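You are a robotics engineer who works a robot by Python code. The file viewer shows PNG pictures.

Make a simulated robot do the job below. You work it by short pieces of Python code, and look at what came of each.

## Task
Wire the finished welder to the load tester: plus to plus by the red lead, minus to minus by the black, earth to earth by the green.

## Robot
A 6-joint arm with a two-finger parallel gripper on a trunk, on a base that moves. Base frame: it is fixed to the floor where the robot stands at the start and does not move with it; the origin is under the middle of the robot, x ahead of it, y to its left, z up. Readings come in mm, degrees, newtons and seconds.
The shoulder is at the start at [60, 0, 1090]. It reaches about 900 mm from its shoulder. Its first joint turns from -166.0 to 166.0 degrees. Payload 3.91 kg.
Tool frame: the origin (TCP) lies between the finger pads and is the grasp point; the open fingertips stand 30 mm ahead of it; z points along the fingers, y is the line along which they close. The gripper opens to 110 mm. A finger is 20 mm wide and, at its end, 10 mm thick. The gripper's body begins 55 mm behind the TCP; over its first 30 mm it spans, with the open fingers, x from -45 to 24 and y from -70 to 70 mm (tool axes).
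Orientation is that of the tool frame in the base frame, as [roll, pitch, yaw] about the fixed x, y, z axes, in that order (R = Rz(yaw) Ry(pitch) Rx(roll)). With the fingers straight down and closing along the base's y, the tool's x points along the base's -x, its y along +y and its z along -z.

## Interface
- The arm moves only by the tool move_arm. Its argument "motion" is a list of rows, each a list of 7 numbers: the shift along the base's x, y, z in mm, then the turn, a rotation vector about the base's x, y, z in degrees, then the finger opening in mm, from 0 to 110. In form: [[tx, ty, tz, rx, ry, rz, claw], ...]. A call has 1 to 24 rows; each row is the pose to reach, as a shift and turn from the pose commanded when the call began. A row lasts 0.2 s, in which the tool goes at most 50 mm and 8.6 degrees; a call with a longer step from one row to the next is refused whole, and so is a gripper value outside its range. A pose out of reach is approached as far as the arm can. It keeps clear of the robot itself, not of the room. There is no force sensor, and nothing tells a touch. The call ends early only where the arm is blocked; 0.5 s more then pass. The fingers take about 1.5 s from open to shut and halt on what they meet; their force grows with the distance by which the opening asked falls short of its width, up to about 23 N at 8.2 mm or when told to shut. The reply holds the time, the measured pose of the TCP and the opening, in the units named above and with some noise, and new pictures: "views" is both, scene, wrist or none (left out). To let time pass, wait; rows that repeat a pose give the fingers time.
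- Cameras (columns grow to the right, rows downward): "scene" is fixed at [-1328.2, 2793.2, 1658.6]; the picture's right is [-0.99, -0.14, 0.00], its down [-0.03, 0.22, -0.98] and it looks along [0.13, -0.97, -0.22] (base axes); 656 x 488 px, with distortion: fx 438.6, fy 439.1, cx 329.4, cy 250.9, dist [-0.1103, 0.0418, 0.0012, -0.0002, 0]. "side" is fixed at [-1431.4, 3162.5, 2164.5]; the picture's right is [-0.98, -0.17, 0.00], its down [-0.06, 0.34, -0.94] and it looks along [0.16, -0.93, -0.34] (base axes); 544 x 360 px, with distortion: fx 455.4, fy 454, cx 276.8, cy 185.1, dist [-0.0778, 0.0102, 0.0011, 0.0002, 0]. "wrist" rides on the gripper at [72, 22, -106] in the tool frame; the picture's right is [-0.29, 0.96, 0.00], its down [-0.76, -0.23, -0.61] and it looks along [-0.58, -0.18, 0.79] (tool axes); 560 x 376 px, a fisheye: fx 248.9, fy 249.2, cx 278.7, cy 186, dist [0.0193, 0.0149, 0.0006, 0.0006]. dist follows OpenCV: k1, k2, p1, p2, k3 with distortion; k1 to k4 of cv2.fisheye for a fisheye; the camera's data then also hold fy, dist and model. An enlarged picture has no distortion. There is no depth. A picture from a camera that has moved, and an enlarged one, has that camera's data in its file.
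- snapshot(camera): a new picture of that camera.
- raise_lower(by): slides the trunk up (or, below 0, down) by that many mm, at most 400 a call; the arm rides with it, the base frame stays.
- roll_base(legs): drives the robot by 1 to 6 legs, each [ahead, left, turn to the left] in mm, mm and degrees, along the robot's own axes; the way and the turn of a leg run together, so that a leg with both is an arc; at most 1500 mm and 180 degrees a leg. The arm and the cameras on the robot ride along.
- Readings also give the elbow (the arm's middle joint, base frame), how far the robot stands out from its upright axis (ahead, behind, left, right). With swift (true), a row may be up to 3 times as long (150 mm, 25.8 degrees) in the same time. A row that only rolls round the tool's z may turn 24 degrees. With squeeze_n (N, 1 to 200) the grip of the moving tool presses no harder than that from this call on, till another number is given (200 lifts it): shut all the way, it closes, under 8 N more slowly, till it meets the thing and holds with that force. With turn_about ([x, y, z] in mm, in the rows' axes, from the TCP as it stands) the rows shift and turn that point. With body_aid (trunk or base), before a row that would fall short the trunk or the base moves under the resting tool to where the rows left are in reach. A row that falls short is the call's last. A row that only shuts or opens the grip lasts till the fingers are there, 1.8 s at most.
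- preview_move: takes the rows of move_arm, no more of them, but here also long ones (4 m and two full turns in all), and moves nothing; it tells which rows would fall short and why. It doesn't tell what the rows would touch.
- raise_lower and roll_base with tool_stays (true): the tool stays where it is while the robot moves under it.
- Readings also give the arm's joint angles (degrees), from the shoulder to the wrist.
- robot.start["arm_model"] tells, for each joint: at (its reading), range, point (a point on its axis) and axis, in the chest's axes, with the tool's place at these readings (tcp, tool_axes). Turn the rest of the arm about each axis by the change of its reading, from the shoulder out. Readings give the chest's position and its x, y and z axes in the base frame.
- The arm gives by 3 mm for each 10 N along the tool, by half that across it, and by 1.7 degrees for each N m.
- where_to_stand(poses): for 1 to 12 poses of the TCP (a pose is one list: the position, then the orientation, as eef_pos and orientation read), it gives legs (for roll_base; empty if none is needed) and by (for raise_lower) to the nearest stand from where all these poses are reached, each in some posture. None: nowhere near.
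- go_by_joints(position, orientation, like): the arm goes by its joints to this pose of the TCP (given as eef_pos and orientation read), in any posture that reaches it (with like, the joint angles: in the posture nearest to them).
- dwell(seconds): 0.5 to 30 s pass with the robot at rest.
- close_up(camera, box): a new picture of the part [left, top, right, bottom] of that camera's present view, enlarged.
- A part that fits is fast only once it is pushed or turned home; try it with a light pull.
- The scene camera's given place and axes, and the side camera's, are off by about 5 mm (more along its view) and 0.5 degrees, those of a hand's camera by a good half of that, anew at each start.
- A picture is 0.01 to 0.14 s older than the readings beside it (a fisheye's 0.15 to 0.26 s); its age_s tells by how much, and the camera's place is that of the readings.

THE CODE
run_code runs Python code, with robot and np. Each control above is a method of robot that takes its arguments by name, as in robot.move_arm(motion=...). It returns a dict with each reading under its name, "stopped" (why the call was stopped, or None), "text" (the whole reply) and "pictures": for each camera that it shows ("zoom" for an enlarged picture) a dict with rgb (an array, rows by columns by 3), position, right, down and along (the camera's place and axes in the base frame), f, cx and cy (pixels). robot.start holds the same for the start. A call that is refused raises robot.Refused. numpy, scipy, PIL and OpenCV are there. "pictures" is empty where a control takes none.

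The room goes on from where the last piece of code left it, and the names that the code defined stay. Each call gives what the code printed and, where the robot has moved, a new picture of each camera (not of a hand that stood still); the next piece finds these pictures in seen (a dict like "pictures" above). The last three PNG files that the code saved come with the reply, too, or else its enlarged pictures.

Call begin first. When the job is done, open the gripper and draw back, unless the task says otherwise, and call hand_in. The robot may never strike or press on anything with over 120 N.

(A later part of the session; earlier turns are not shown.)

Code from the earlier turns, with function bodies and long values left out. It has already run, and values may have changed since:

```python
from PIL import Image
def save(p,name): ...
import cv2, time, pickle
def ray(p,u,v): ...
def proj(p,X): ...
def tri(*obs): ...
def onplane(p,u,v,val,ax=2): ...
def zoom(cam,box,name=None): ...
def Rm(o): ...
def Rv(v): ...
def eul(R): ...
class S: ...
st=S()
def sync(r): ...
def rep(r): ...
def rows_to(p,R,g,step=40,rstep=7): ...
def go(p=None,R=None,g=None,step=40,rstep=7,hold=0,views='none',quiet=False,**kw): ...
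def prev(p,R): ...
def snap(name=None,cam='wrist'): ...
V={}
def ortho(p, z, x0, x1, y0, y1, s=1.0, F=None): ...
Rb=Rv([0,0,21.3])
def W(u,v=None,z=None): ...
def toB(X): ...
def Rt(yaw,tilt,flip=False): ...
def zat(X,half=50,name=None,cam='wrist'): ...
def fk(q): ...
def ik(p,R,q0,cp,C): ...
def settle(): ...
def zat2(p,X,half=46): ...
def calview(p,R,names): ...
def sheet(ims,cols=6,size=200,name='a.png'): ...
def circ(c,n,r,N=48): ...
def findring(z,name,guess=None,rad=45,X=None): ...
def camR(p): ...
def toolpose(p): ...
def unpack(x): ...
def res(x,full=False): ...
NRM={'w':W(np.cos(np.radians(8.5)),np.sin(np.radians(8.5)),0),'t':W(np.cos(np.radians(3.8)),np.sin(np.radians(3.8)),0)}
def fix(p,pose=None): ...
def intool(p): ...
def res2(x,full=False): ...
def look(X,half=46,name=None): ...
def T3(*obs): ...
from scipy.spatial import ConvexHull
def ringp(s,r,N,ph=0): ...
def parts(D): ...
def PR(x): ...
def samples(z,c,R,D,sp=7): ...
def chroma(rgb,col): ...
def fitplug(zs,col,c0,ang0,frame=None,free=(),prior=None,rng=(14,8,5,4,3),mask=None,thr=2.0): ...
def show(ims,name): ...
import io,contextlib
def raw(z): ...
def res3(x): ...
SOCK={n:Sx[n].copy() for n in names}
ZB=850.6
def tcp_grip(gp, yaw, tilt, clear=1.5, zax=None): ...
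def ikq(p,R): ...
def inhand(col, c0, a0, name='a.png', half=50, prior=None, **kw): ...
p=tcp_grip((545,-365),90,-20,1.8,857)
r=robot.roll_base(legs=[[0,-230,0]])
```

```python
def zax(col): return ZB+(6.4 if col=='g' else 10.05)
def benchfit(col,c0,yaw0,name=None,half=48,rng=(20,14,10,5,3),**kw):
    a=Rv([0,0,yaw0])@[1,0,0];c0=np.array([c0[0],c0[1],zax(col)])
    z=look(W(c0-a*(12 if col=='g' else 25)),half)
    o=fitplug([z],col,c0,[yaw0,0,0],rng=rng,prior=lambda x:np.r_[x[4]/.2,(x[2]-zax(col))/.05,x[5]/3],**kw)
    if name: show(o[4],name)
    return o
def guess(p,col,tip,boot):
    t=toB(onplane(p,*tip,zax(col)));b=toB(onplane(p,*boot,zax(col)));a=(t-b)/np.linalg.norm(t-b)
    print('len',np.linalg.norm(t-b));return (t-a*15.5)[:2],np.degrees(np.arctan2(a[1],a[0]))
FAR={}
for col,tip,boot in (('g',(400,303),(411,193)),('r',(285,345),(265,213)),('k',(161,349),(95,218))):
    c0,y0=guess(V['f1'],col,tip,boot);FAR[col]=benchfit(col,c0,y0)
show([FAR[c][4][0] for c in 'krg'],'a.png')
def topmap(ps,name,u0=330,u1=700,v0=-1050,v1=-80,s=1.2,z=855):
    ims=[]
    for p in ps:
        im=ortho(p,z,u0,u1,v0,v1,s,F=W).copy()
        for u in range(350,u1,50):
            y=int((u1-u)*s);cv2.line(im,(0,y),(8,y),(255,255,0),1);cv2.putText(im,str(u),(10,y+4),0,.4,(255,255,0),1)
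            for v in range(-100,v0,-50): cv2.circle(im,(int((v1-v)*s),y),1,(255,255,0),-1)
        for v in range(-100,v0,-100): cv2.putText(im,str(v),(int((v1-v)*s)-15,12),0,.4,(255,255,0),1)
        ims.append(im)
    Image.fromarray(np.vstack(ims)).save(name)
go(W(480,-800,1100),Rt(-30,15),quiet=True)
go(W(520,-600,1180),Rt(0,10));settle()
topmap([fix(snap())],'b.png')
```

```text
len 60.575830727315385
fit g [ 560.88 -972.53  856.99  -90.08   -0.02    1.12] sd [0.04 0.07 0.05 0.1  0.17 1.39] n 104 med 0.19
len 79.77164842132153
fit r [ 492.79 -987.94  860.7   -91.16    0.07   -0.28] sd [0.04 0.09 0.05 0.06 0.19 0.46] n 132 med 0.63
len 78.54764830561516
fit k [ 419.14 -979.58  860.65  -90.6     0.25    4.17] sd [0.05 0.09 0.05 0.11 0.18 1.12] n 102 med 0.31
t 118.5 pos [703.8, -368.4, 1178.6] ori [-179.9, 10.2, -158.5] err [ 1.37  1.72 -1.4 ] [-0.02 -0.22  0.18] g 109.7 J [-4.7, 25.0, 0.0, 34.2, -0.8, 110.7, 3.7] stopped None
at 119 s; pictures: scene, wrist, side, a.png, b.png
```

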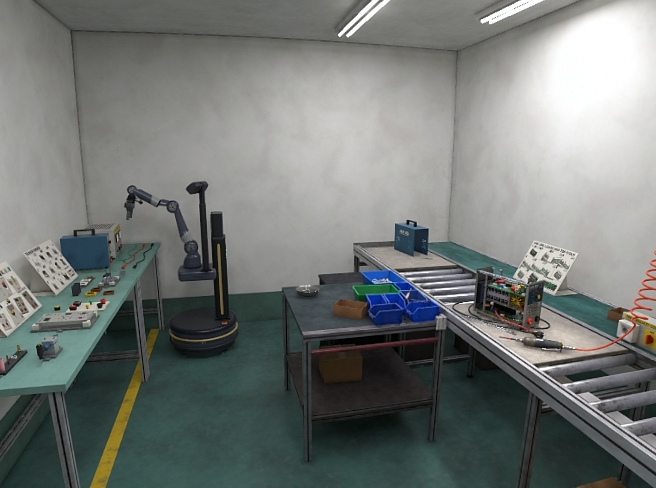

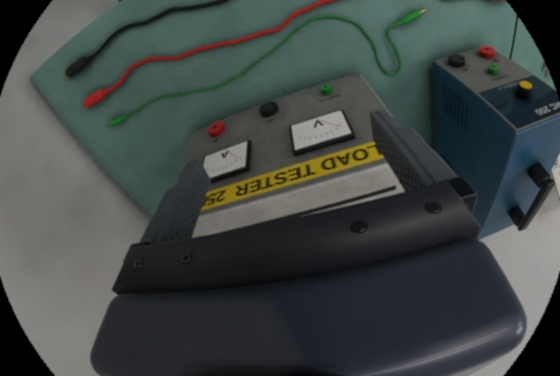

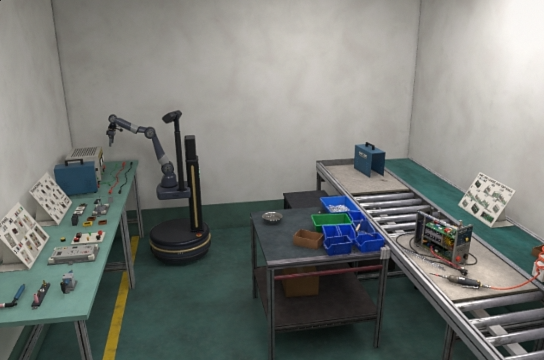

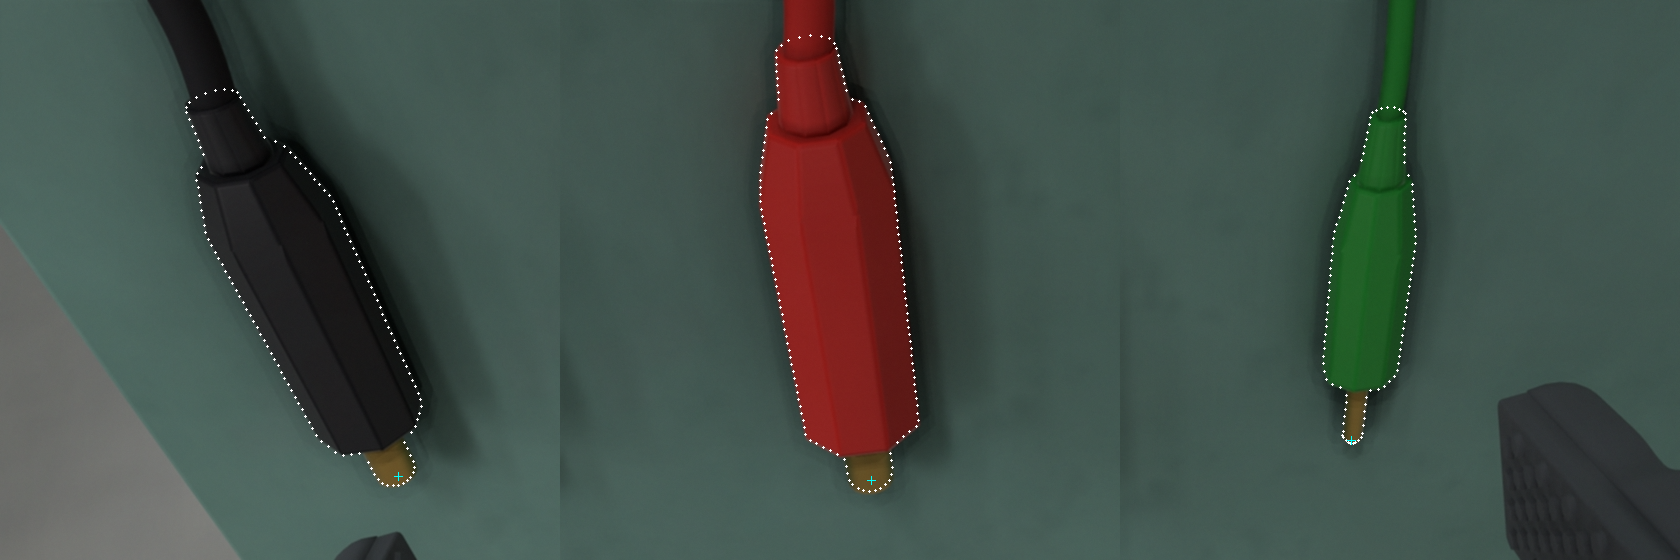

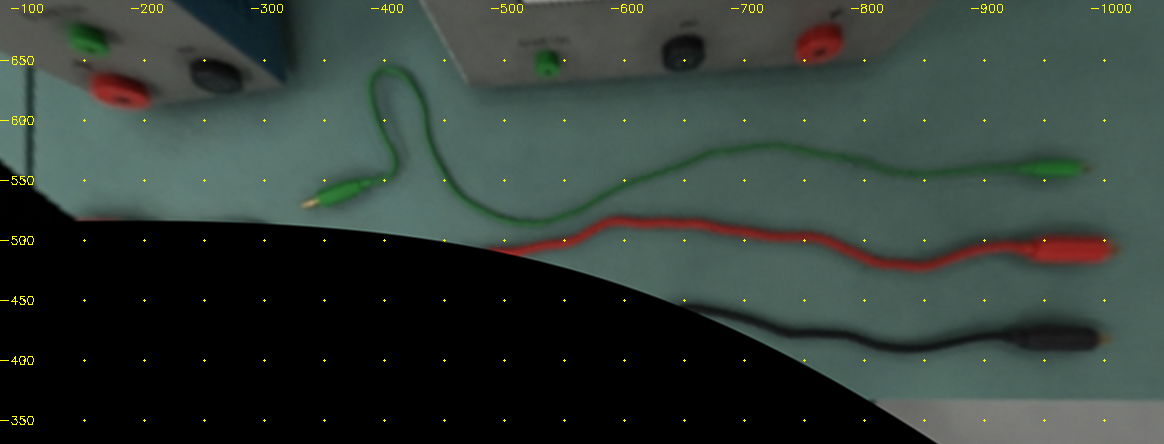

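```python
def gp_of(x,back): return x[:2]-back*np.array([np.cos(np.radians(x[3])),np.sin(np.radians(x[3]))])
x=FAR['g'][0]
go(W(500,-850,1050),Rt(-50,20),g=32,quiet=True)
p=tcp_grip(gp_of(x,13),x[3],20,1.5,857)
go(p+[0,0,40],Rt(x[3],20));settle()
o=benchfit('g',x[:2],x[3],'a.png');x=o[0]
p=tcp_grip(gp_of(x,13),x[3],20,1.5,857)
go(p+[0,0,10],step=15,quiet=True);go(p,step=5)
go(g=0,hold=1)
go(p+[0,0,40],step=10);settle()
look(st.p-[0,0,25],60,'b.png')
```

```text
t 122.9 pos [869.3, -684.6, 922.9] ori [179.9, 20.1, 111.1] err [ 0.77 -1.08 -0.81] [-0.06 -0.12 -0.08] g 32.3 J [26.0, 44.2, 0.0, 50.4, -18.4, 76.8, 66.7] stopped None
fit g [ 561.14 -971.49  856.99  -90.11   -0.03   -1.52] sd [0.03 0.08 0.05 0.07 0.16 0.5 ] n 124 med 0.33
t 125.2 pos [871.3, -681.4, 883.0] ori [179.9, 20.1, 111.2] err [ 2.9   1.05 -0.71] [-0.06 -0.12  0.02] g 32.3 J [25.8, 45.7, 0.0, 54.8, -19.0, 71.2, 68.6] stopped None
t 126.6 pos [871.1, -681.4, 883.4] ori [180.0, 20.1, 111.2] err [ 2.7   1.05 -0.31] [-0.09 -0.04 -0.02] g 12.0 J [25.8, 45.7, 0.0, 54.7, -19.0, 71.3, 68.6] stopped None
t 127.8 pos [870.3, -682.7, 923.4] ori [179.9, 20.1, 111.2] err [ 1.9  -0.25 -0.31] [-0.06 -0.12  0.02] g 12.0 J [25.8, 44.2, 0.0, 50.5, -18.4, 76.7, 66.7] stopped None
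at 128 s; pictures: scene, wrist, side, a.png, b.png
```

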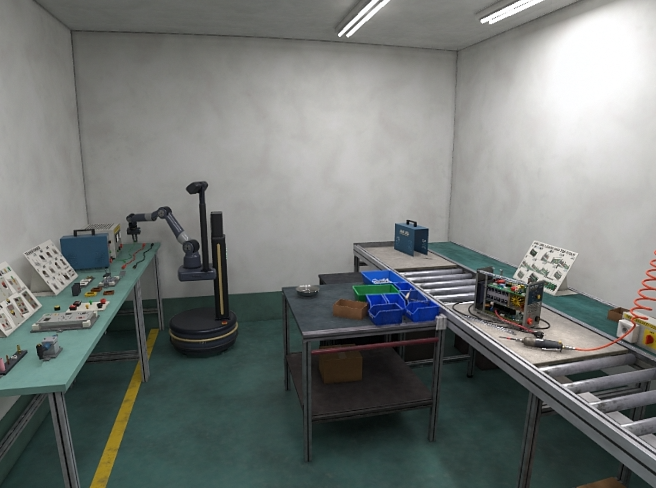

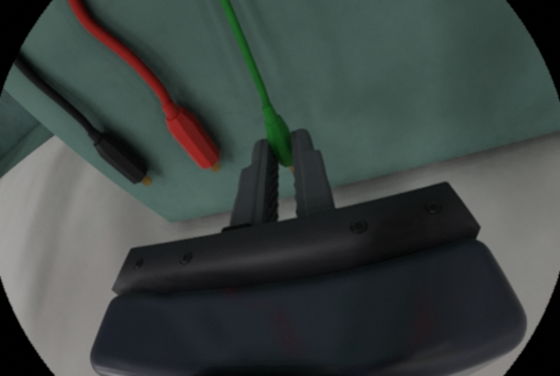

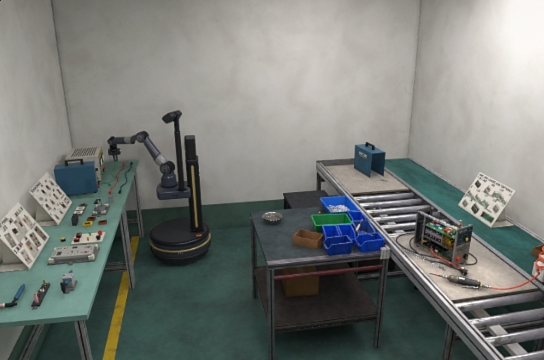

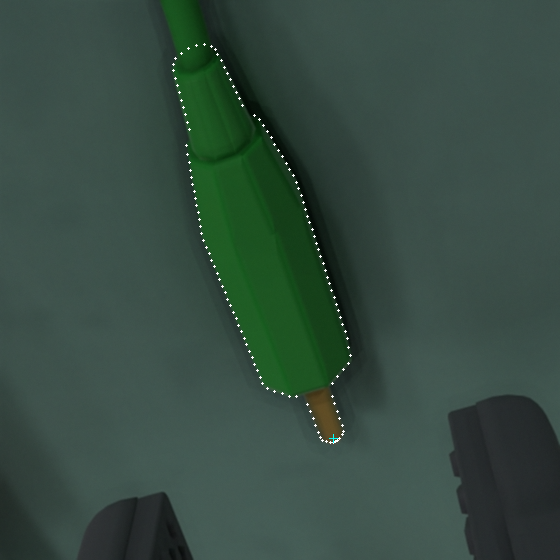

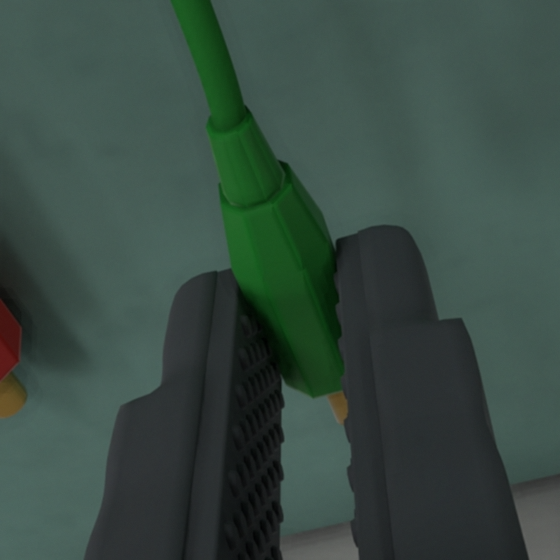

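```python
go(W(565,-900,935),Rt(-10,20),step=15,quiet=True)
go(W(555,-780,935),Rt(30,20),step=15,quiet=True)
go(W(540,-620,930),Rt(45,20),step=15,quiet=True)
p=tcp_grip((555,-495),48,20,1.8,857)
go(p+[0,0,20],Rt(48,20),step=15);settle()
zoom('side',[70,140,150,205],'b.png')
```

```text
t 138.5 pos [695.0, -264.9, 904.1] ori [-179.9, 20.0, -110.6] err [0.56 1.19 0.09] [-0.03 -0.09  0.07] g 12.0 J [-10.5, 27.9, 0.0, 79.6, 14.5, 57.2, -44.2] stopped None
at 139 s; pictures: scene, wrist, side, b.png
```

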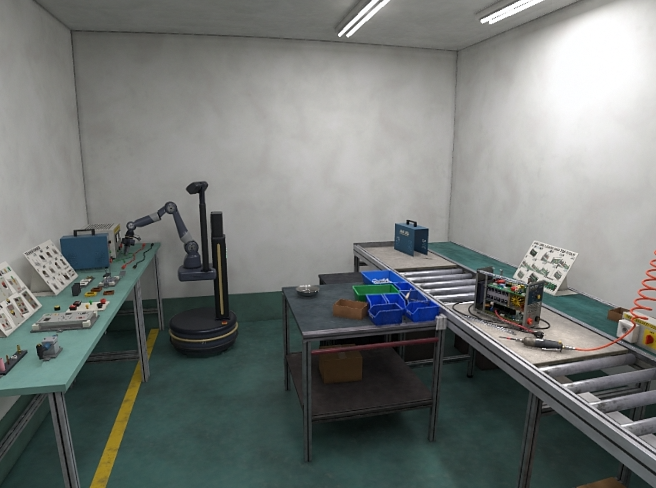

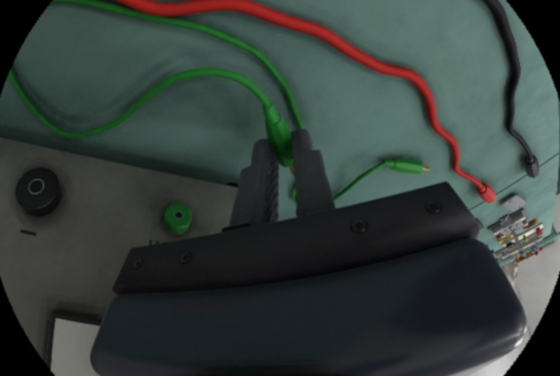

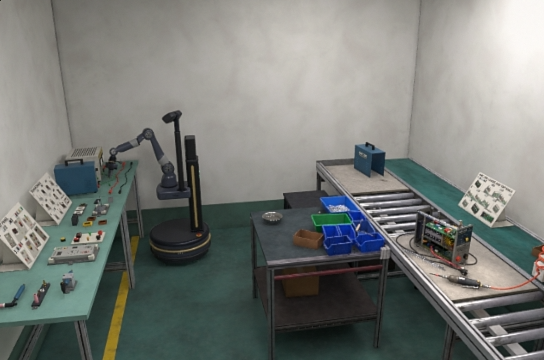

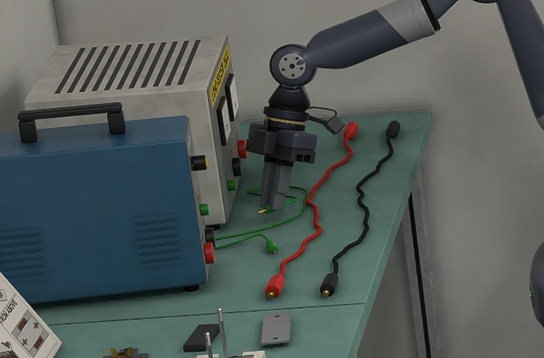

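```python
p=tcp_grip((555,-500),48,20,1.8,857)
go(p+[0,0,8],step=8,quiet=True);go(p,step=4)
go(g=18,hold=2,quiet=True);go(g=26,hold=1,quiet=True)
go(p+[0,0,40],step=10,quiet=True)
go(W(480,-520,1000),Rt(20,15),quiet=True)
go(W(480,-520,1150),Rt(0,5),g=110);settle()
topmap([fix(snap())],'b.png')
```

```text
t 140.5 pos [697.1, -271.0, 884.3] ori [-179.9, 20.0, -110.7] err [ 0.85 -0.25  0.29] [-0.03 -0.09 -0.03] g 12.0 J [-9.8, 28.9, 0.0, 81.7, 15.3, 54.3, -46.0] stopped None
t 147.1 pos [639.2, -309.4, 1149.3] ori [-179.6, 5.3, -158.7] err [ 3.1   0.72 -0.7 ] [-0.26 -0.42 -0.04] g 110.0 J [-15.7, 21.2, 0.0, 44.4, -1.7, 109.4, 14.6] stopped None
at 148 s; pictures: scene, wrist, side, b.png
```

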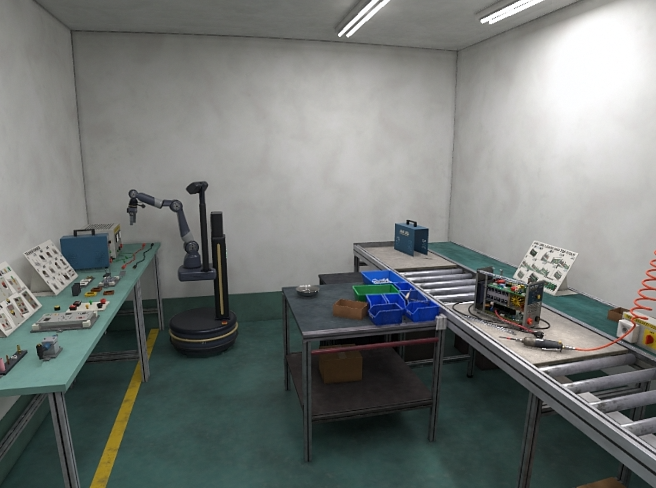

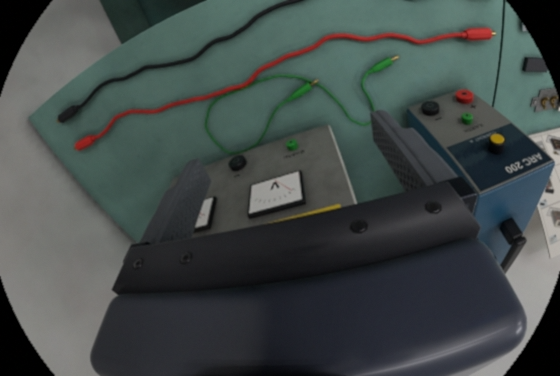

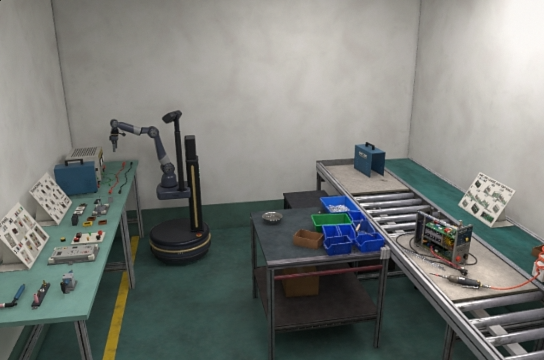

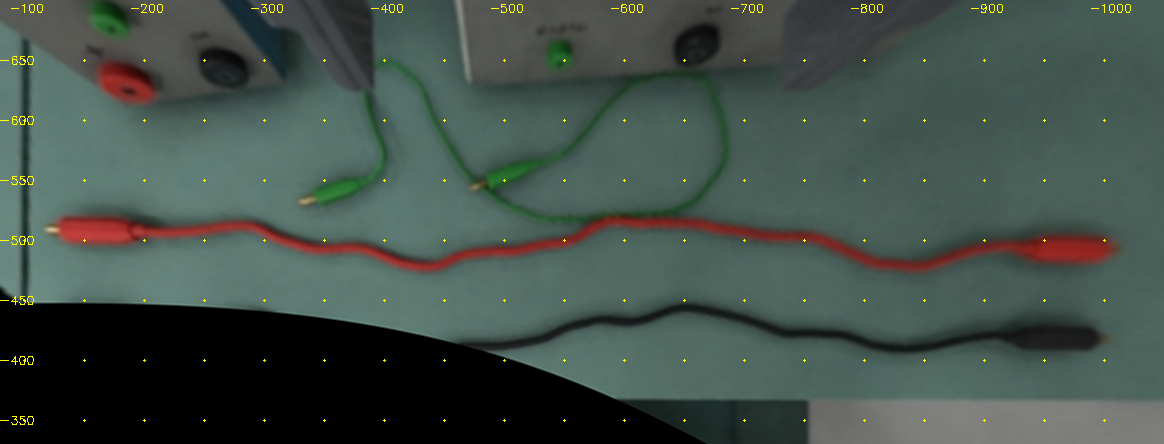

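```python
def hover_plug(col,x,tilt,back,g=40,h=35,name='a.png',**kw):
    p=tcp_grip(gp_of(x,back),x[3],tilt,1.5,zax(col))
    go(p+[0,0,h],Rt(x[3],tilt),g=g);settle()
    o=benchfit(col,x[:2],x[3],name,**kw)
    return o
def grab(col,x,tilt,back,yaw=None,clear=1.5):
    yaw=x[3] if yaw is None else yaw
    p=tcp_grip(gp_of(x,back),yaw,tilt,clear,zax(col))
    go(p+[0,0,12],Rt(yaw,tilt),step=12,quiet=True);go(p,step=4);
    go(g=0,hold=1)
    st.tilt=tilt;st.col=col;st.HF=Rt(0,tilt).T@Rb
    a=Rv([0,0,yaw])
    st.c0=np.r_[(a.T@(np.r_[gp_of(x,back),0]-toB(p)))[0]+back,0,zax(col)-p[2]]
    print('expected in hand',st.c0)
def fingermask(z,w):
    hs=[]
    for sg in (1,-1):
        P=[(x,sg*(w/2+y),zz) for x in (-10.5,10.5) for y in (-0.6,11) for zz in (-55,30.5)]
        hs.append(ConvexHull(proj(z,P)))
    return hs
def inhand(name='a.png',half=48,x0=None,rng=(14,10,6,4,3),sy=.4,sx=1.5,**kw):
    col=st.col;x0=np.r_[st.c0,0,0,0] if x0 is None else x0
    s=intool(snap());z=intool(zat2(s,st.HF@(x0[:3]-[12 if col=='g' else 25,0,0]),half))
    hs=fingermask(z,st.last['gripper_width'])
    def mask(zi,q): return (hs[0].equations[:,:2]@q+hs[0].equations[:,2]).max()<3
    o=fitplug([z],col,x0[:3],x0[3:6],frame=st.HF,rng=rng,mask=mask,prior=lambda x:np.r_[(x[0]-x0[0])/sx,(x[1]-20*np.radians(x[3]))/sy,x[3]/1.5,x[5]/3],**kw)
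    show(o[4],name);st.x=o[0];st.tip=o[1]+o[2][:,0]*o[3]['Lp'];st.ax=o[2][:,0];st.PRt=o[2]
    print('tip in H',st.HF.T@st.tip)
    return o
x=FAR['r'][0]
go(W(480,-850,1020),Rt(-50,25),g=40,quiet=True)
o=hover_plug('r',x,28,22)
grab('r',o[0],28,22)
settle();o=inhand('b.png')
go(st.p+[0,0,45],step=10);settle();o=inhand('c.png')
```

```text
t 152.4 pos [808.3, -709.8, 917.3] ori [-179.8, 28.2, 110.0] err [ 1.6   0.84 -0.98] [-0.25  0.1  -0.23] g 39.9 J [26.7, 33.9, 0.0, 70.4, -27.9, 65.5, 73.6] stopped None
fit r [ 492.71 -987.25  860.71  -90.9     0.13    1.61] sd [0.03 0.1  0.05 0.05 0.14 0.36] n 149 med 0.32
t 155.3 pos [807.3, -708.3, 883.0] ori [-179.8, 28.2, 110.7] err [ 1.06  1.78 -0.28] [-0.25  0.09  0.21] g 39.9 J [26.7, 35.8, 0.0, 73.7, -29.1, 60.7, 75.8] stopped None
t 156.3 pos [806.8, -708.9, 883.5] ori [-180.0, 28.2, 110.5] err [0.56 1.18 0.22] [-0.19 -0.07  0.1 ] g 19.4 J [26.7, 35.6, 0.0, 74.0, -29.2, 60.4, 76.0] stopped None
expected in hand [ 32.81   0.   -22.63]
fit r [ 31.95   0.31 -22.74   0.12  -0.19   0.46] sd [0.16 0.06 0.1  0.07 0.15 0.36] n 108 med 0.28
tip in H [ 47.25   0.35 -22.79]
t 158.4 pos [807.9, -709.2, 928.7] ori [-180.0, 28.2, 110.5] err [1.66 0.88 0.42] [-0.19 -0.07  0.1 ] g 19.4 J [26.8, 33.0, 0.0, 69.7, -27.5, 66.4, 72.4] stopped None
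fit r [ 32.19   0.27 -22.89   0.14  -0.16   0.39] sd [0.16 0.06 0.11 0.08 0.15 0.36] n 104 med 0.27
tip in H [ 47.49   0.31 -22.94]
at 159 s; pictures: scene, wrist, side, a.png, b.png, c.png
```

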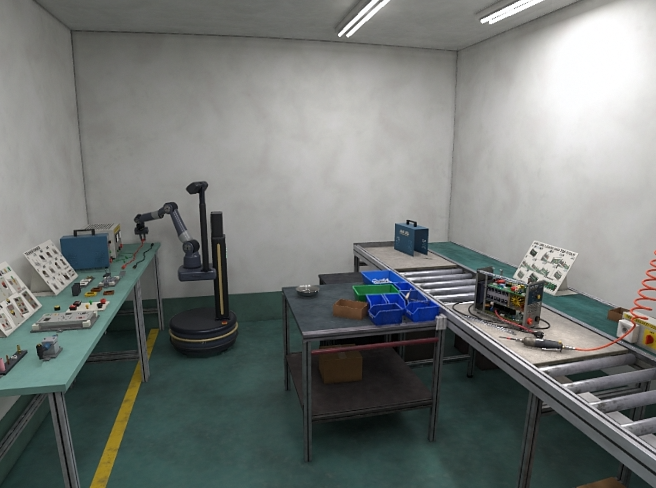

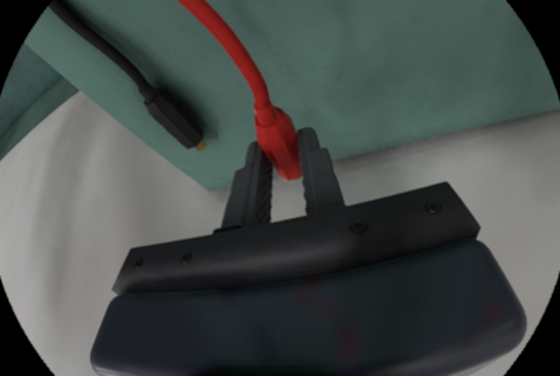

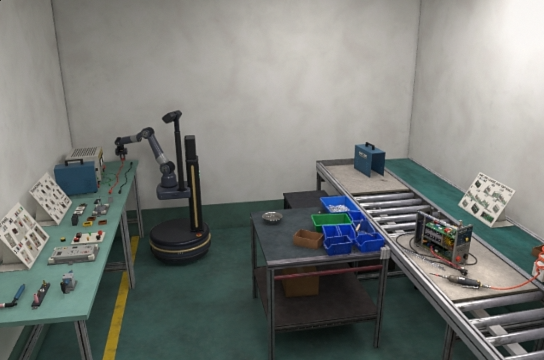

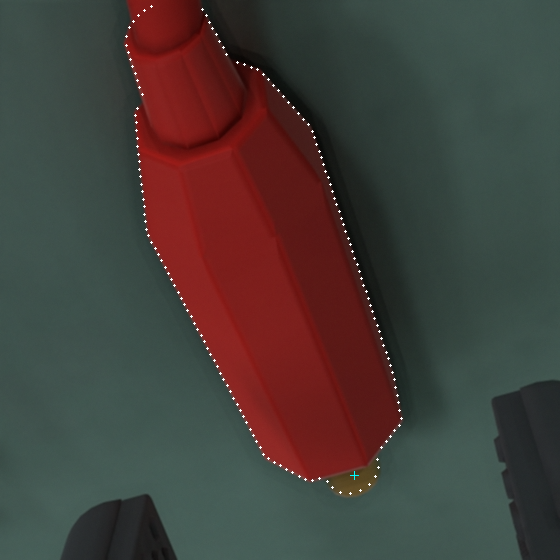

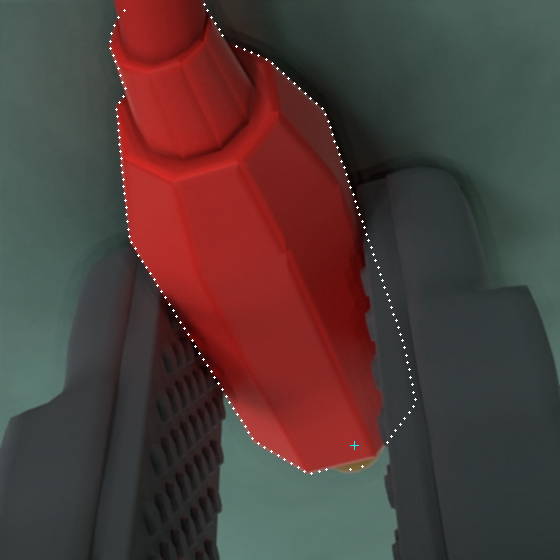

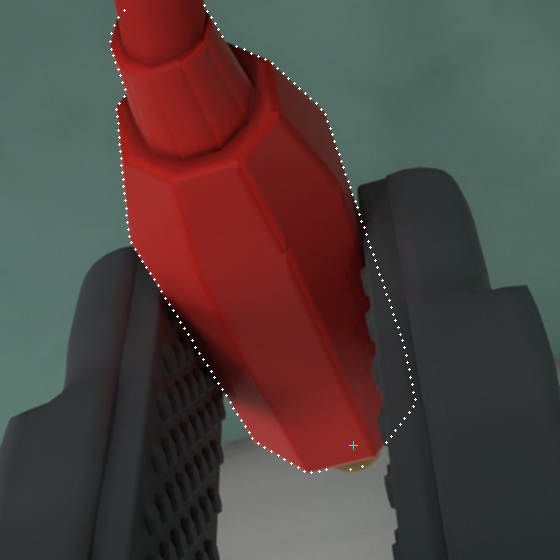

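```python
YAW={'w':8.5,'t':3.8}
def insR(n): return Rb@Rv([0,0,YAW[n[0]]])@PR([st.x[3],st.x[4],0]).T@st.HF.T
def sockframe(n): return Rb@Rv([0,0,YAW[n[0]]])
SC={}
def tipto(n,d,dy=0,dz=0,**kw):
    R=insR(n);S_=SC.get(n,SOCK[n]);return go(S_+sockframe(n)@np.array([-d,dy,dz])-R@st.tip,R,**kw)
def measure(n,name=None,rad=24):
    s=fix(snap());z=fix(zat2(s,SOCK[n],46))
    c,P,q,rr=findring(z,n,None,rad=rad)
    o_,d_=ray(z,*c);nn=NRM[n[0]];X=o_+d_*((SOCK[n]-o_)@nn)/(d_@nn)
    tp,tR=z['tp'];Xt=tR.T@(X-tp);Xc=st.p+st.R@Xt;F=sockframe(n)
    im=z['rgb'].copy()
    for x in P[::3]: cv2.circle(im,tuple(np.round(x).astype(int)),1,(255,255,0),-1)
    if name: Image.fromarray(im).save(name)
    print(n,'q',round(q),'r',round(rr,2),'by readings',F.T@(X-SOCK[n]),'by command',F.T@(Xc-SOCK[n]),'socket-tip',F.T@st.R@(Xt-st.tip))
    return Xc,im
go(W(500,-900,935),Rt(-45,28),step=15,quiet=True)
go(W(510,-780,935),Rt(0,28),step=15,quiet=True)
tipto('t+',40,6,0,step=15);settle()
o=inhand('a.png',x0=st.x)
Xc,im=measure('t+','b.png')
V['sc']=zat(SOCK['t+']+[-30,0,20],20,'c.png','scene')
```

```text
t 164.3 pos [774.9, -492.0, 927.1] ori [179.9, 28.2, -155.0] err [ 1.28  0.51 -0.77] [0.1  0.   0.08] g 19.4 J [16.0, 20.2, 0.0, 88.3, 13.4, 45.6, -27.3] stopped None
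fit r [ 32.16   0.12 -22.88  -0.26  -0.03   0.33] sd [0.16 0.06 0.11 0.07 0.15 0.36] n 109 med 0.27
tip in H [ 47.46   0.06 -22.89]
t+ q 52 r 5.27 by readings [ 0.   -0.68  0.1 ] by command [-0.18  0.02 -0.15] socket-tip [39.85 -5.73 -0.2 ]
at 165 s; pictures: scene, wrist, side, a.png, b.png, c.png
```

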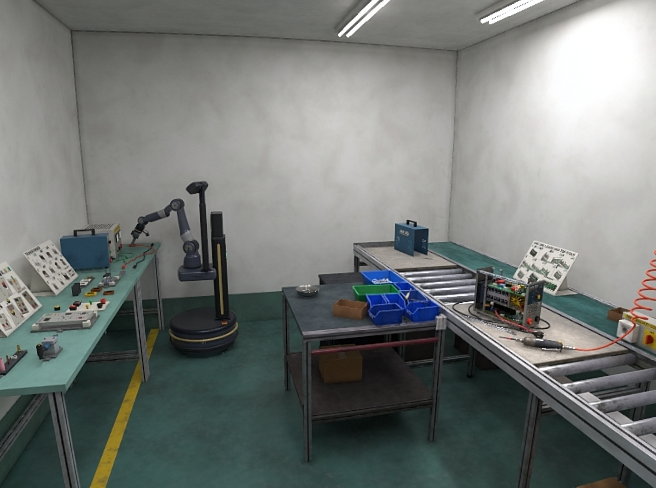

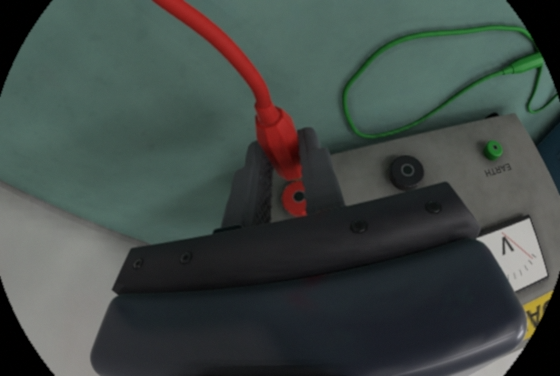

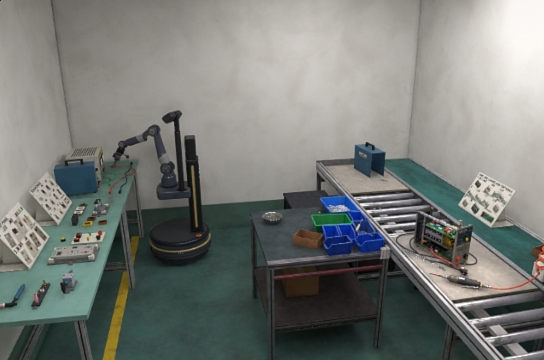

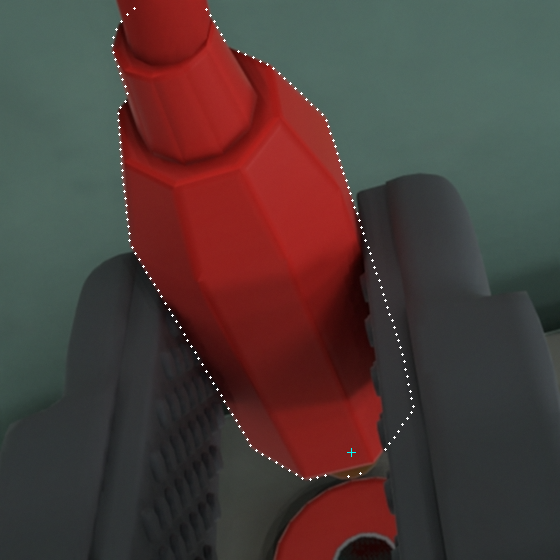

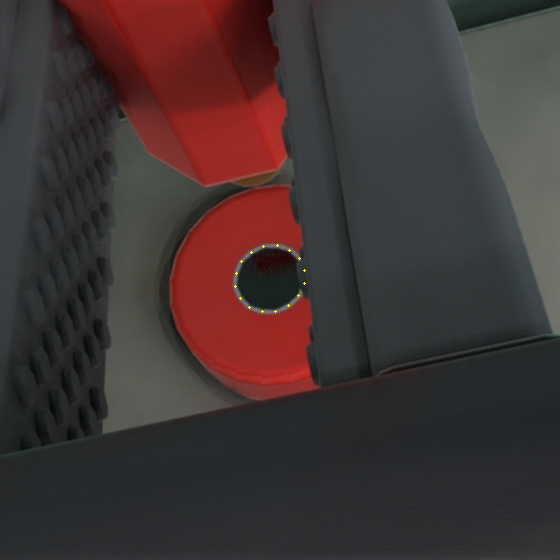

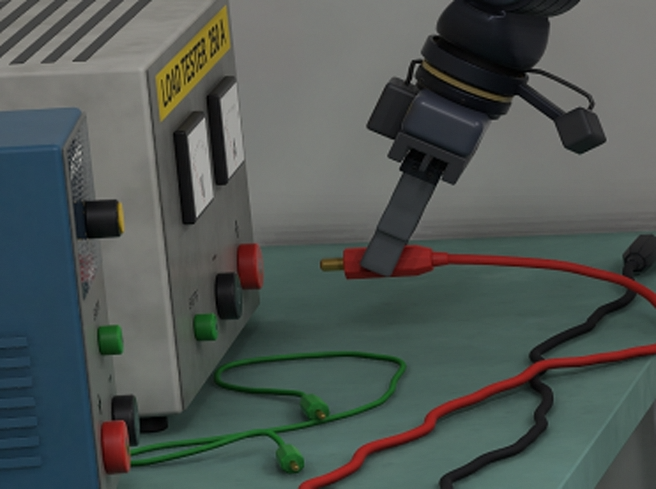

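```python
def setref(n,ref):
    Xa,im1=measure(n);Xb,im2=measure(ref);SC[n]=Xa;st.ref=(n,ref,Xa-Xb);return [im1,im2]
def track(name='a.png',**kw):
    n,ref,off=st.ref;settle()
    with contextlib.redirect_stdout(io.StringIO()):
        x_before=st.x.copy();keep=(st.x,st.tip,st.ax);o=inhand('tmp.png',x0=st.x,**kw);tipnow=st.tip;xn=st.x;st.x,st.tip,st.ax=keep
        Xb,im=measure(ref)
    F=sockframe(n);r=st.last
    print('socket-tip(seen)',F.T@(Xb+off-st.p-st.R@tipnow),'reading-cmd',F.T@(np.array(r['eef_pos'])-st.p),'in hand change',xn-x_before,'g',r['gripper_width'])
    sc=zat(SOCK[n]+W(-35,0,15),20,None,'scene')['rgb'];sc=cv2.resize(sc,(int(sc.shape[1]*560/sc.shape[0]),560))
    show([o[4][0],sc],name)
setref('t+','t-')
tipto('t+',20,0,0,step=8,quiet=True);track('a.png')
tipto('t+',4,0,0,step=4,quiet=True);track('b.png')
```

```text
t+ q 59 r 5.27 by readings [ 0.   -0.68  0.1 ] by command [-0.18  0.01 -0.14] socket-tip [39.85 -5.73 -0.19]
t- q 74 r 5.32 by readings [ 0.   -0.37  0.35] by command [-0.17  0.32 -0.33] socket-tip [39.53 94.09 -0.45]
socket-tip(seen) [18.83 -0.64  0.52] reading-cmd [1.86 1.18 1.11] in hand change [-0.06 -0.08 -0.31 -0.11 -0.44  0.09] g 19.4
socket-tip(seen) [ 2.31 -0.94  0.89] reading-cmd [1.09 0.45 1.01] in hand change [-0.06  0.06 -0.05  0.06 -0.13 -0.02] g 19.4
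at 168 s; pictures: scene, wrist, side, a.png, tmp.png, b.png
```

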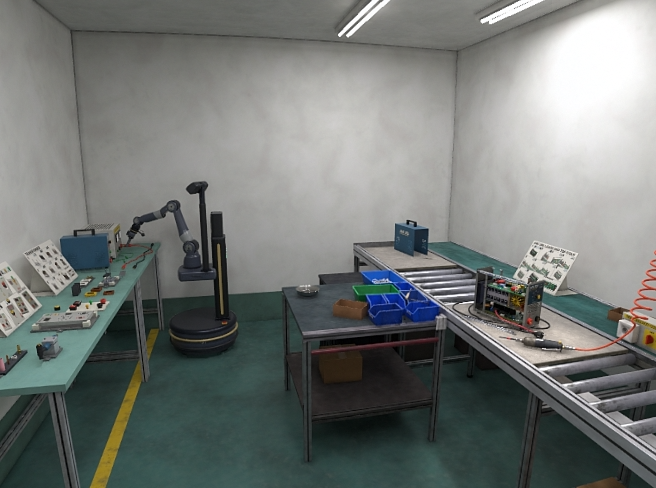

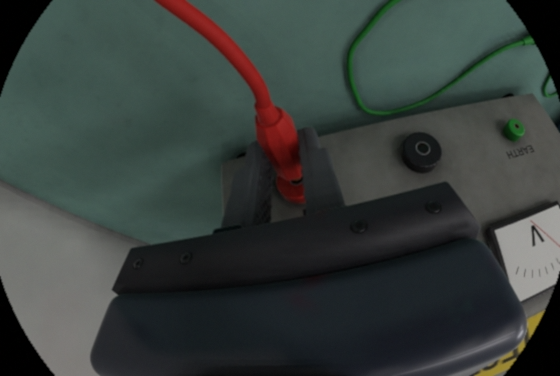

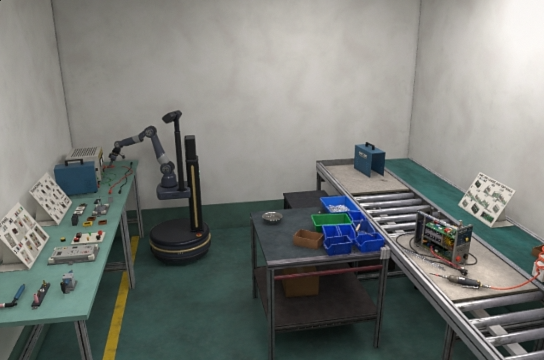

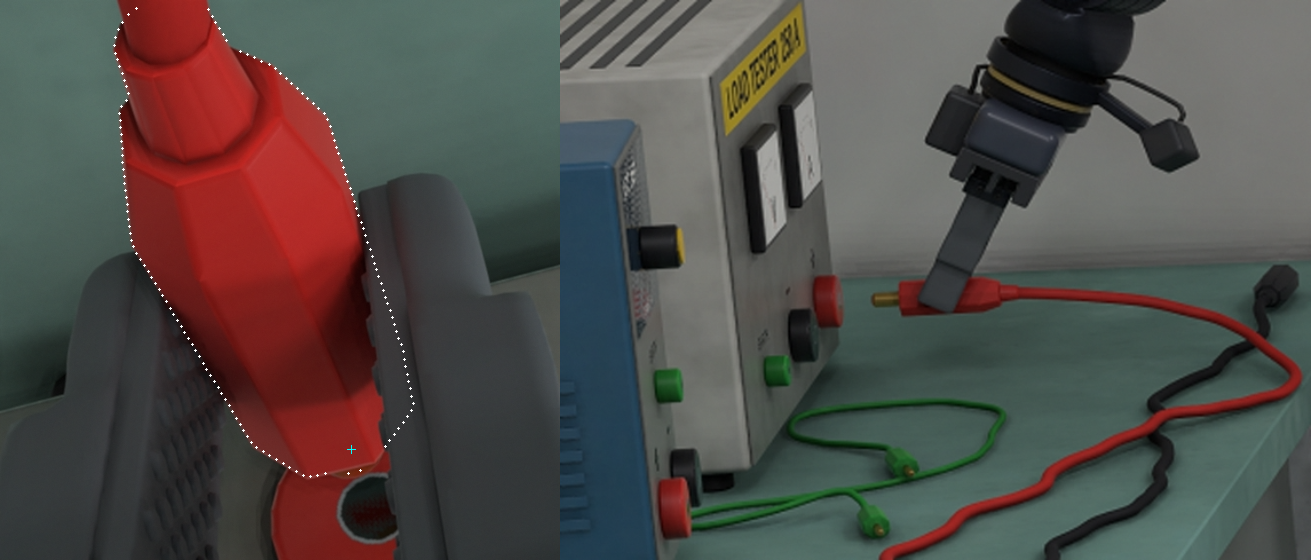

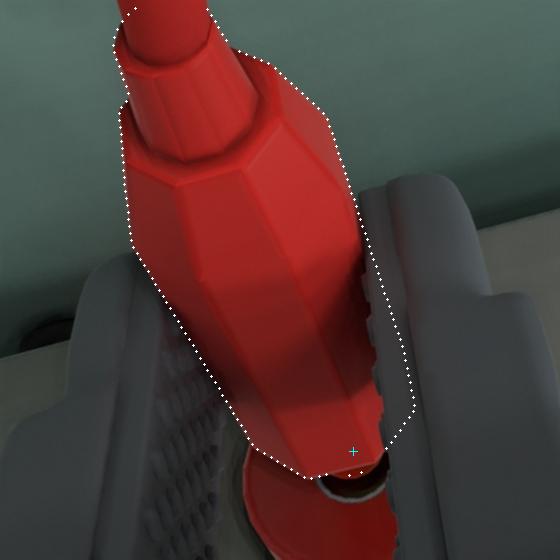

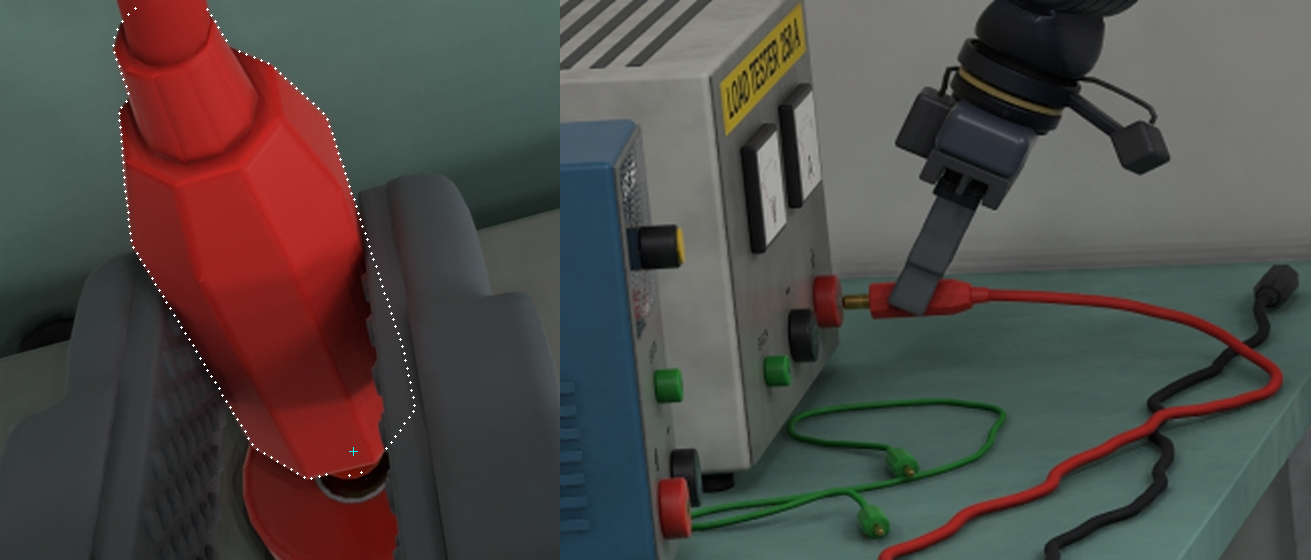

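```python
def seen_tool(ns):
    # sockets in the tool's frame, as rays
    s=fix(snap());out={}
    for n in ns:
        z=zat2(s,SOCK[n],46)
        if z is None: continue
        z=fix(z);c,P,q,rr=findring(z,n,None,rad=24)
        if q<30: print('weak',n,q);continue
        out[n]=ray(intool(z),*c)
    return out
def setref(n,refs):
    Xa,im1=measure(n);SC[n]=Xa;RS={}
    for m,(o_,d_) in seen_tool(refs).items():
        o_=st.p+st.R@o_;d_=st.R@d_;nn=NRM[m[0]];RS[m]=o_+d_*((SOCK[m]+Xa-SOCK[n]-o_)@nn)/(d_@nn)
    st.ref=(n,RS);return im1
def track(name='a.png',**kw):
    n,RS=st.ref;settle()
    with contextlib.redirect_stdout(io.StringIO()):
        x_before=st.x.copy();keep=(st.x,st.tip,st.ax);o=inhand(name,x0=st.x,**kw);tipnow=st.tip;xn=st.x;st.x,st.tip,st.ax=keep
    A_=np.eye(3)*1e-3;b_=np.zeros(3);rays=seen_tool(list(RS))
    for m,(o_,d_) in rays.items():
        o_=st.p+st.R@o_;d_=st.R@d_;M=np.eye(3)-np.outer(d_,d_);A_+=M;b_+=M@(RS[m]-o_)
    e=np.linalg.solve(A_,b_);F=sockframe(n);r=st.last
    print('socket-tip cmd',F.T@(SC[n]-st.p-st.R@tipnow),'seen-cmd',F.T@e,list(rays),'reading-cmd',F.T@(np.array(r['eef_pos'])-st.p),'in hand',xn-x_before,'g',r['gripper_width'])
    sc=zat(SOCK[n]+W(-35,0,15),16,None,'scene')['rgb'];sc=cv2.resize(sc,(int(sc.shape[1]*560/sc.shape[0]),560))
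    show([o[4][0],sc],name)
RS={}
for m,(o_,d_) in seen_tool(['t-','tE']).items():
    o_=st.p+st.R@o_;d_=st.R@d_;nn=NRM['t'];RS[m]=o_+d_*((SOCK[m]-o_)@nn)/(d_@nn);print(m,sockframe('t').T@(RS[m]-SOCK[m]))
st.ref=('t+',RS)
tipto('t+',-3,0,0,step=1.5,quiet=True);track('a.png')
tipto('t+',-8,0,0,step=1.5,quiet=True);track('b.png')
```

```text
weak tE 25.979433898579288
t- [-0.    0.4  -0.48]
socket-tip cmd [-2.94 -0.1   0.12] seen-cmd [0.1  0.27 0.45] ['t-'] reading-cmd [ 1.62 -0.21  1.51] in hand [-0.06  0.08 -0.08  0.1  -0.16  0.02] g 19.4
socket-tip cmd [-7.97 -0.16  0.08] seen-cmd [-0.21  0.55  0.15] ['t-'] reading-cmd [ 0.02 -0.25  0.51] in hand [-0.03  0.11 -0.06  0.17 -0.08  0.12] g 19.4
at 172 s; pictures: scene, wrist, side, a.png, b.png
```

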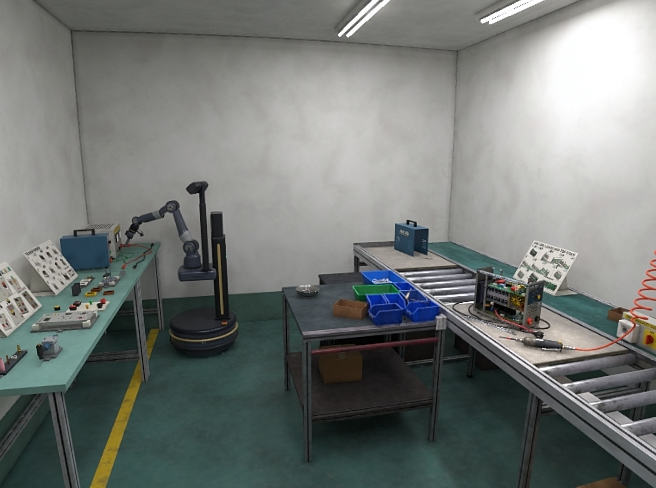

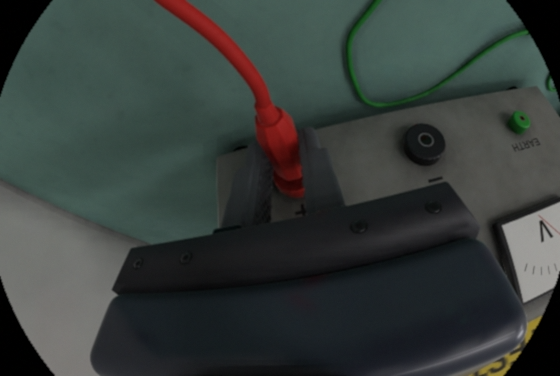

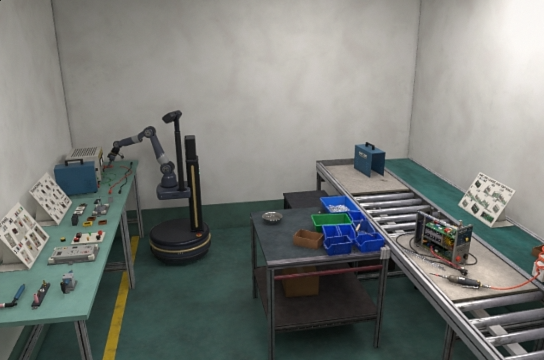

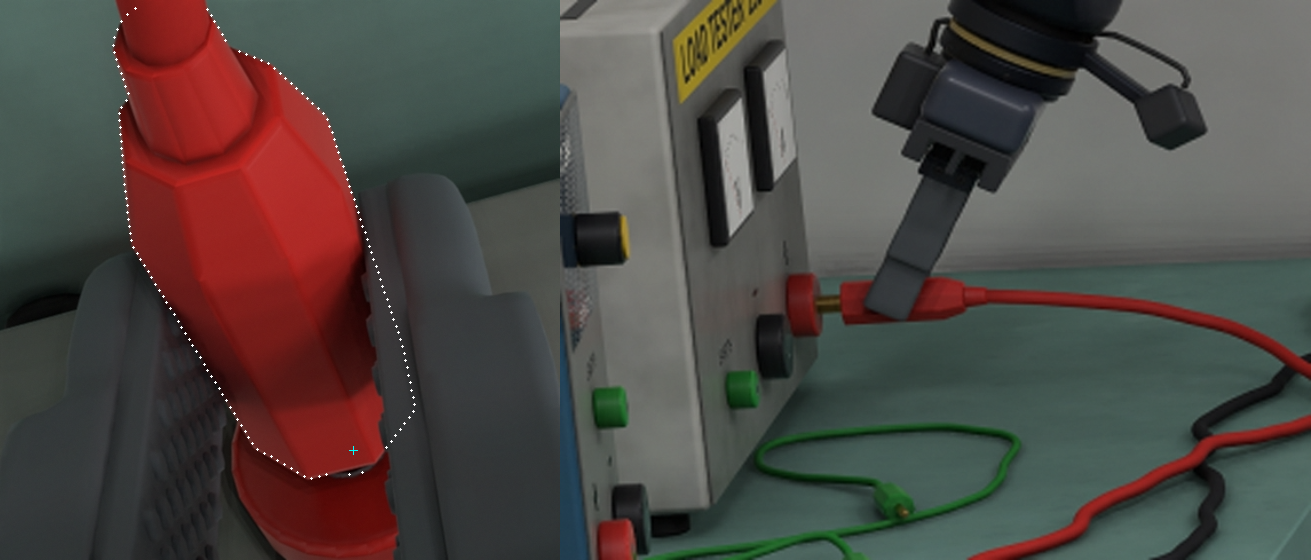

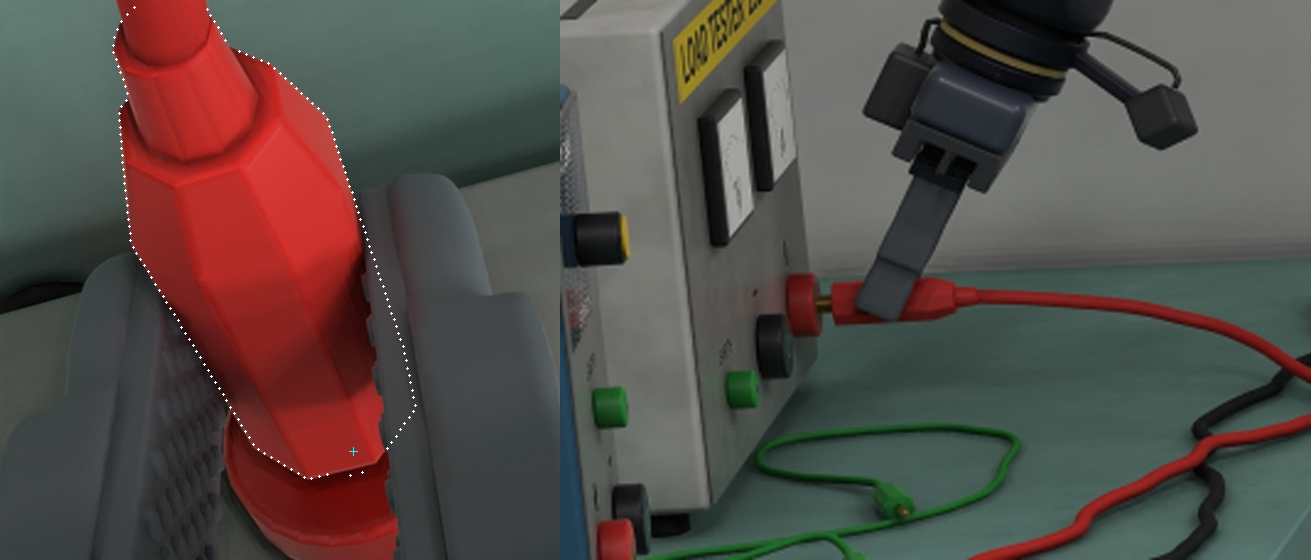

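```python
tipto('t+',-12,0,0,step=1.5,quiet=True);track('a.png')
tipto('t+',-15.5,0,0,step=1.5,quiet=True);track('b.png')
tipto('t+',-18,0,0,step=1,quiet=True);track('c.png')
```

```text
socket-tip cmd [-11.96  -0.21  -0.02] seen-cmd [-0.91  1.26 -0.42] ['t-'] reading-cmd [-2.74  0.05  1.01] in hand [-0.04  0.15  0.02  0.21 -0.    0.11] g 19.4
socket-tip cmd [-15.46  -0.19  -0.04] seen-cmd [-1.65  2.   -1.03] ['t-'] reading-cmd [-4.44 -0.13  1.31] in hand [-0.04  0.13  0.03  0.2   0.03  0.15] g 19.4
socket-tip cmd [-17.87  -0.11   0.07] seen-cmd [-1.33  1.56 -0.81] ['t-'] reading-cmd [-3.74  0.8   0.91] in hand [-0.13  0.08 -0.03  0.12 -0.14  0.13] g 19.4
at 176 s; pictures: scene, wrist, side, a.png, b.png, c.png
```

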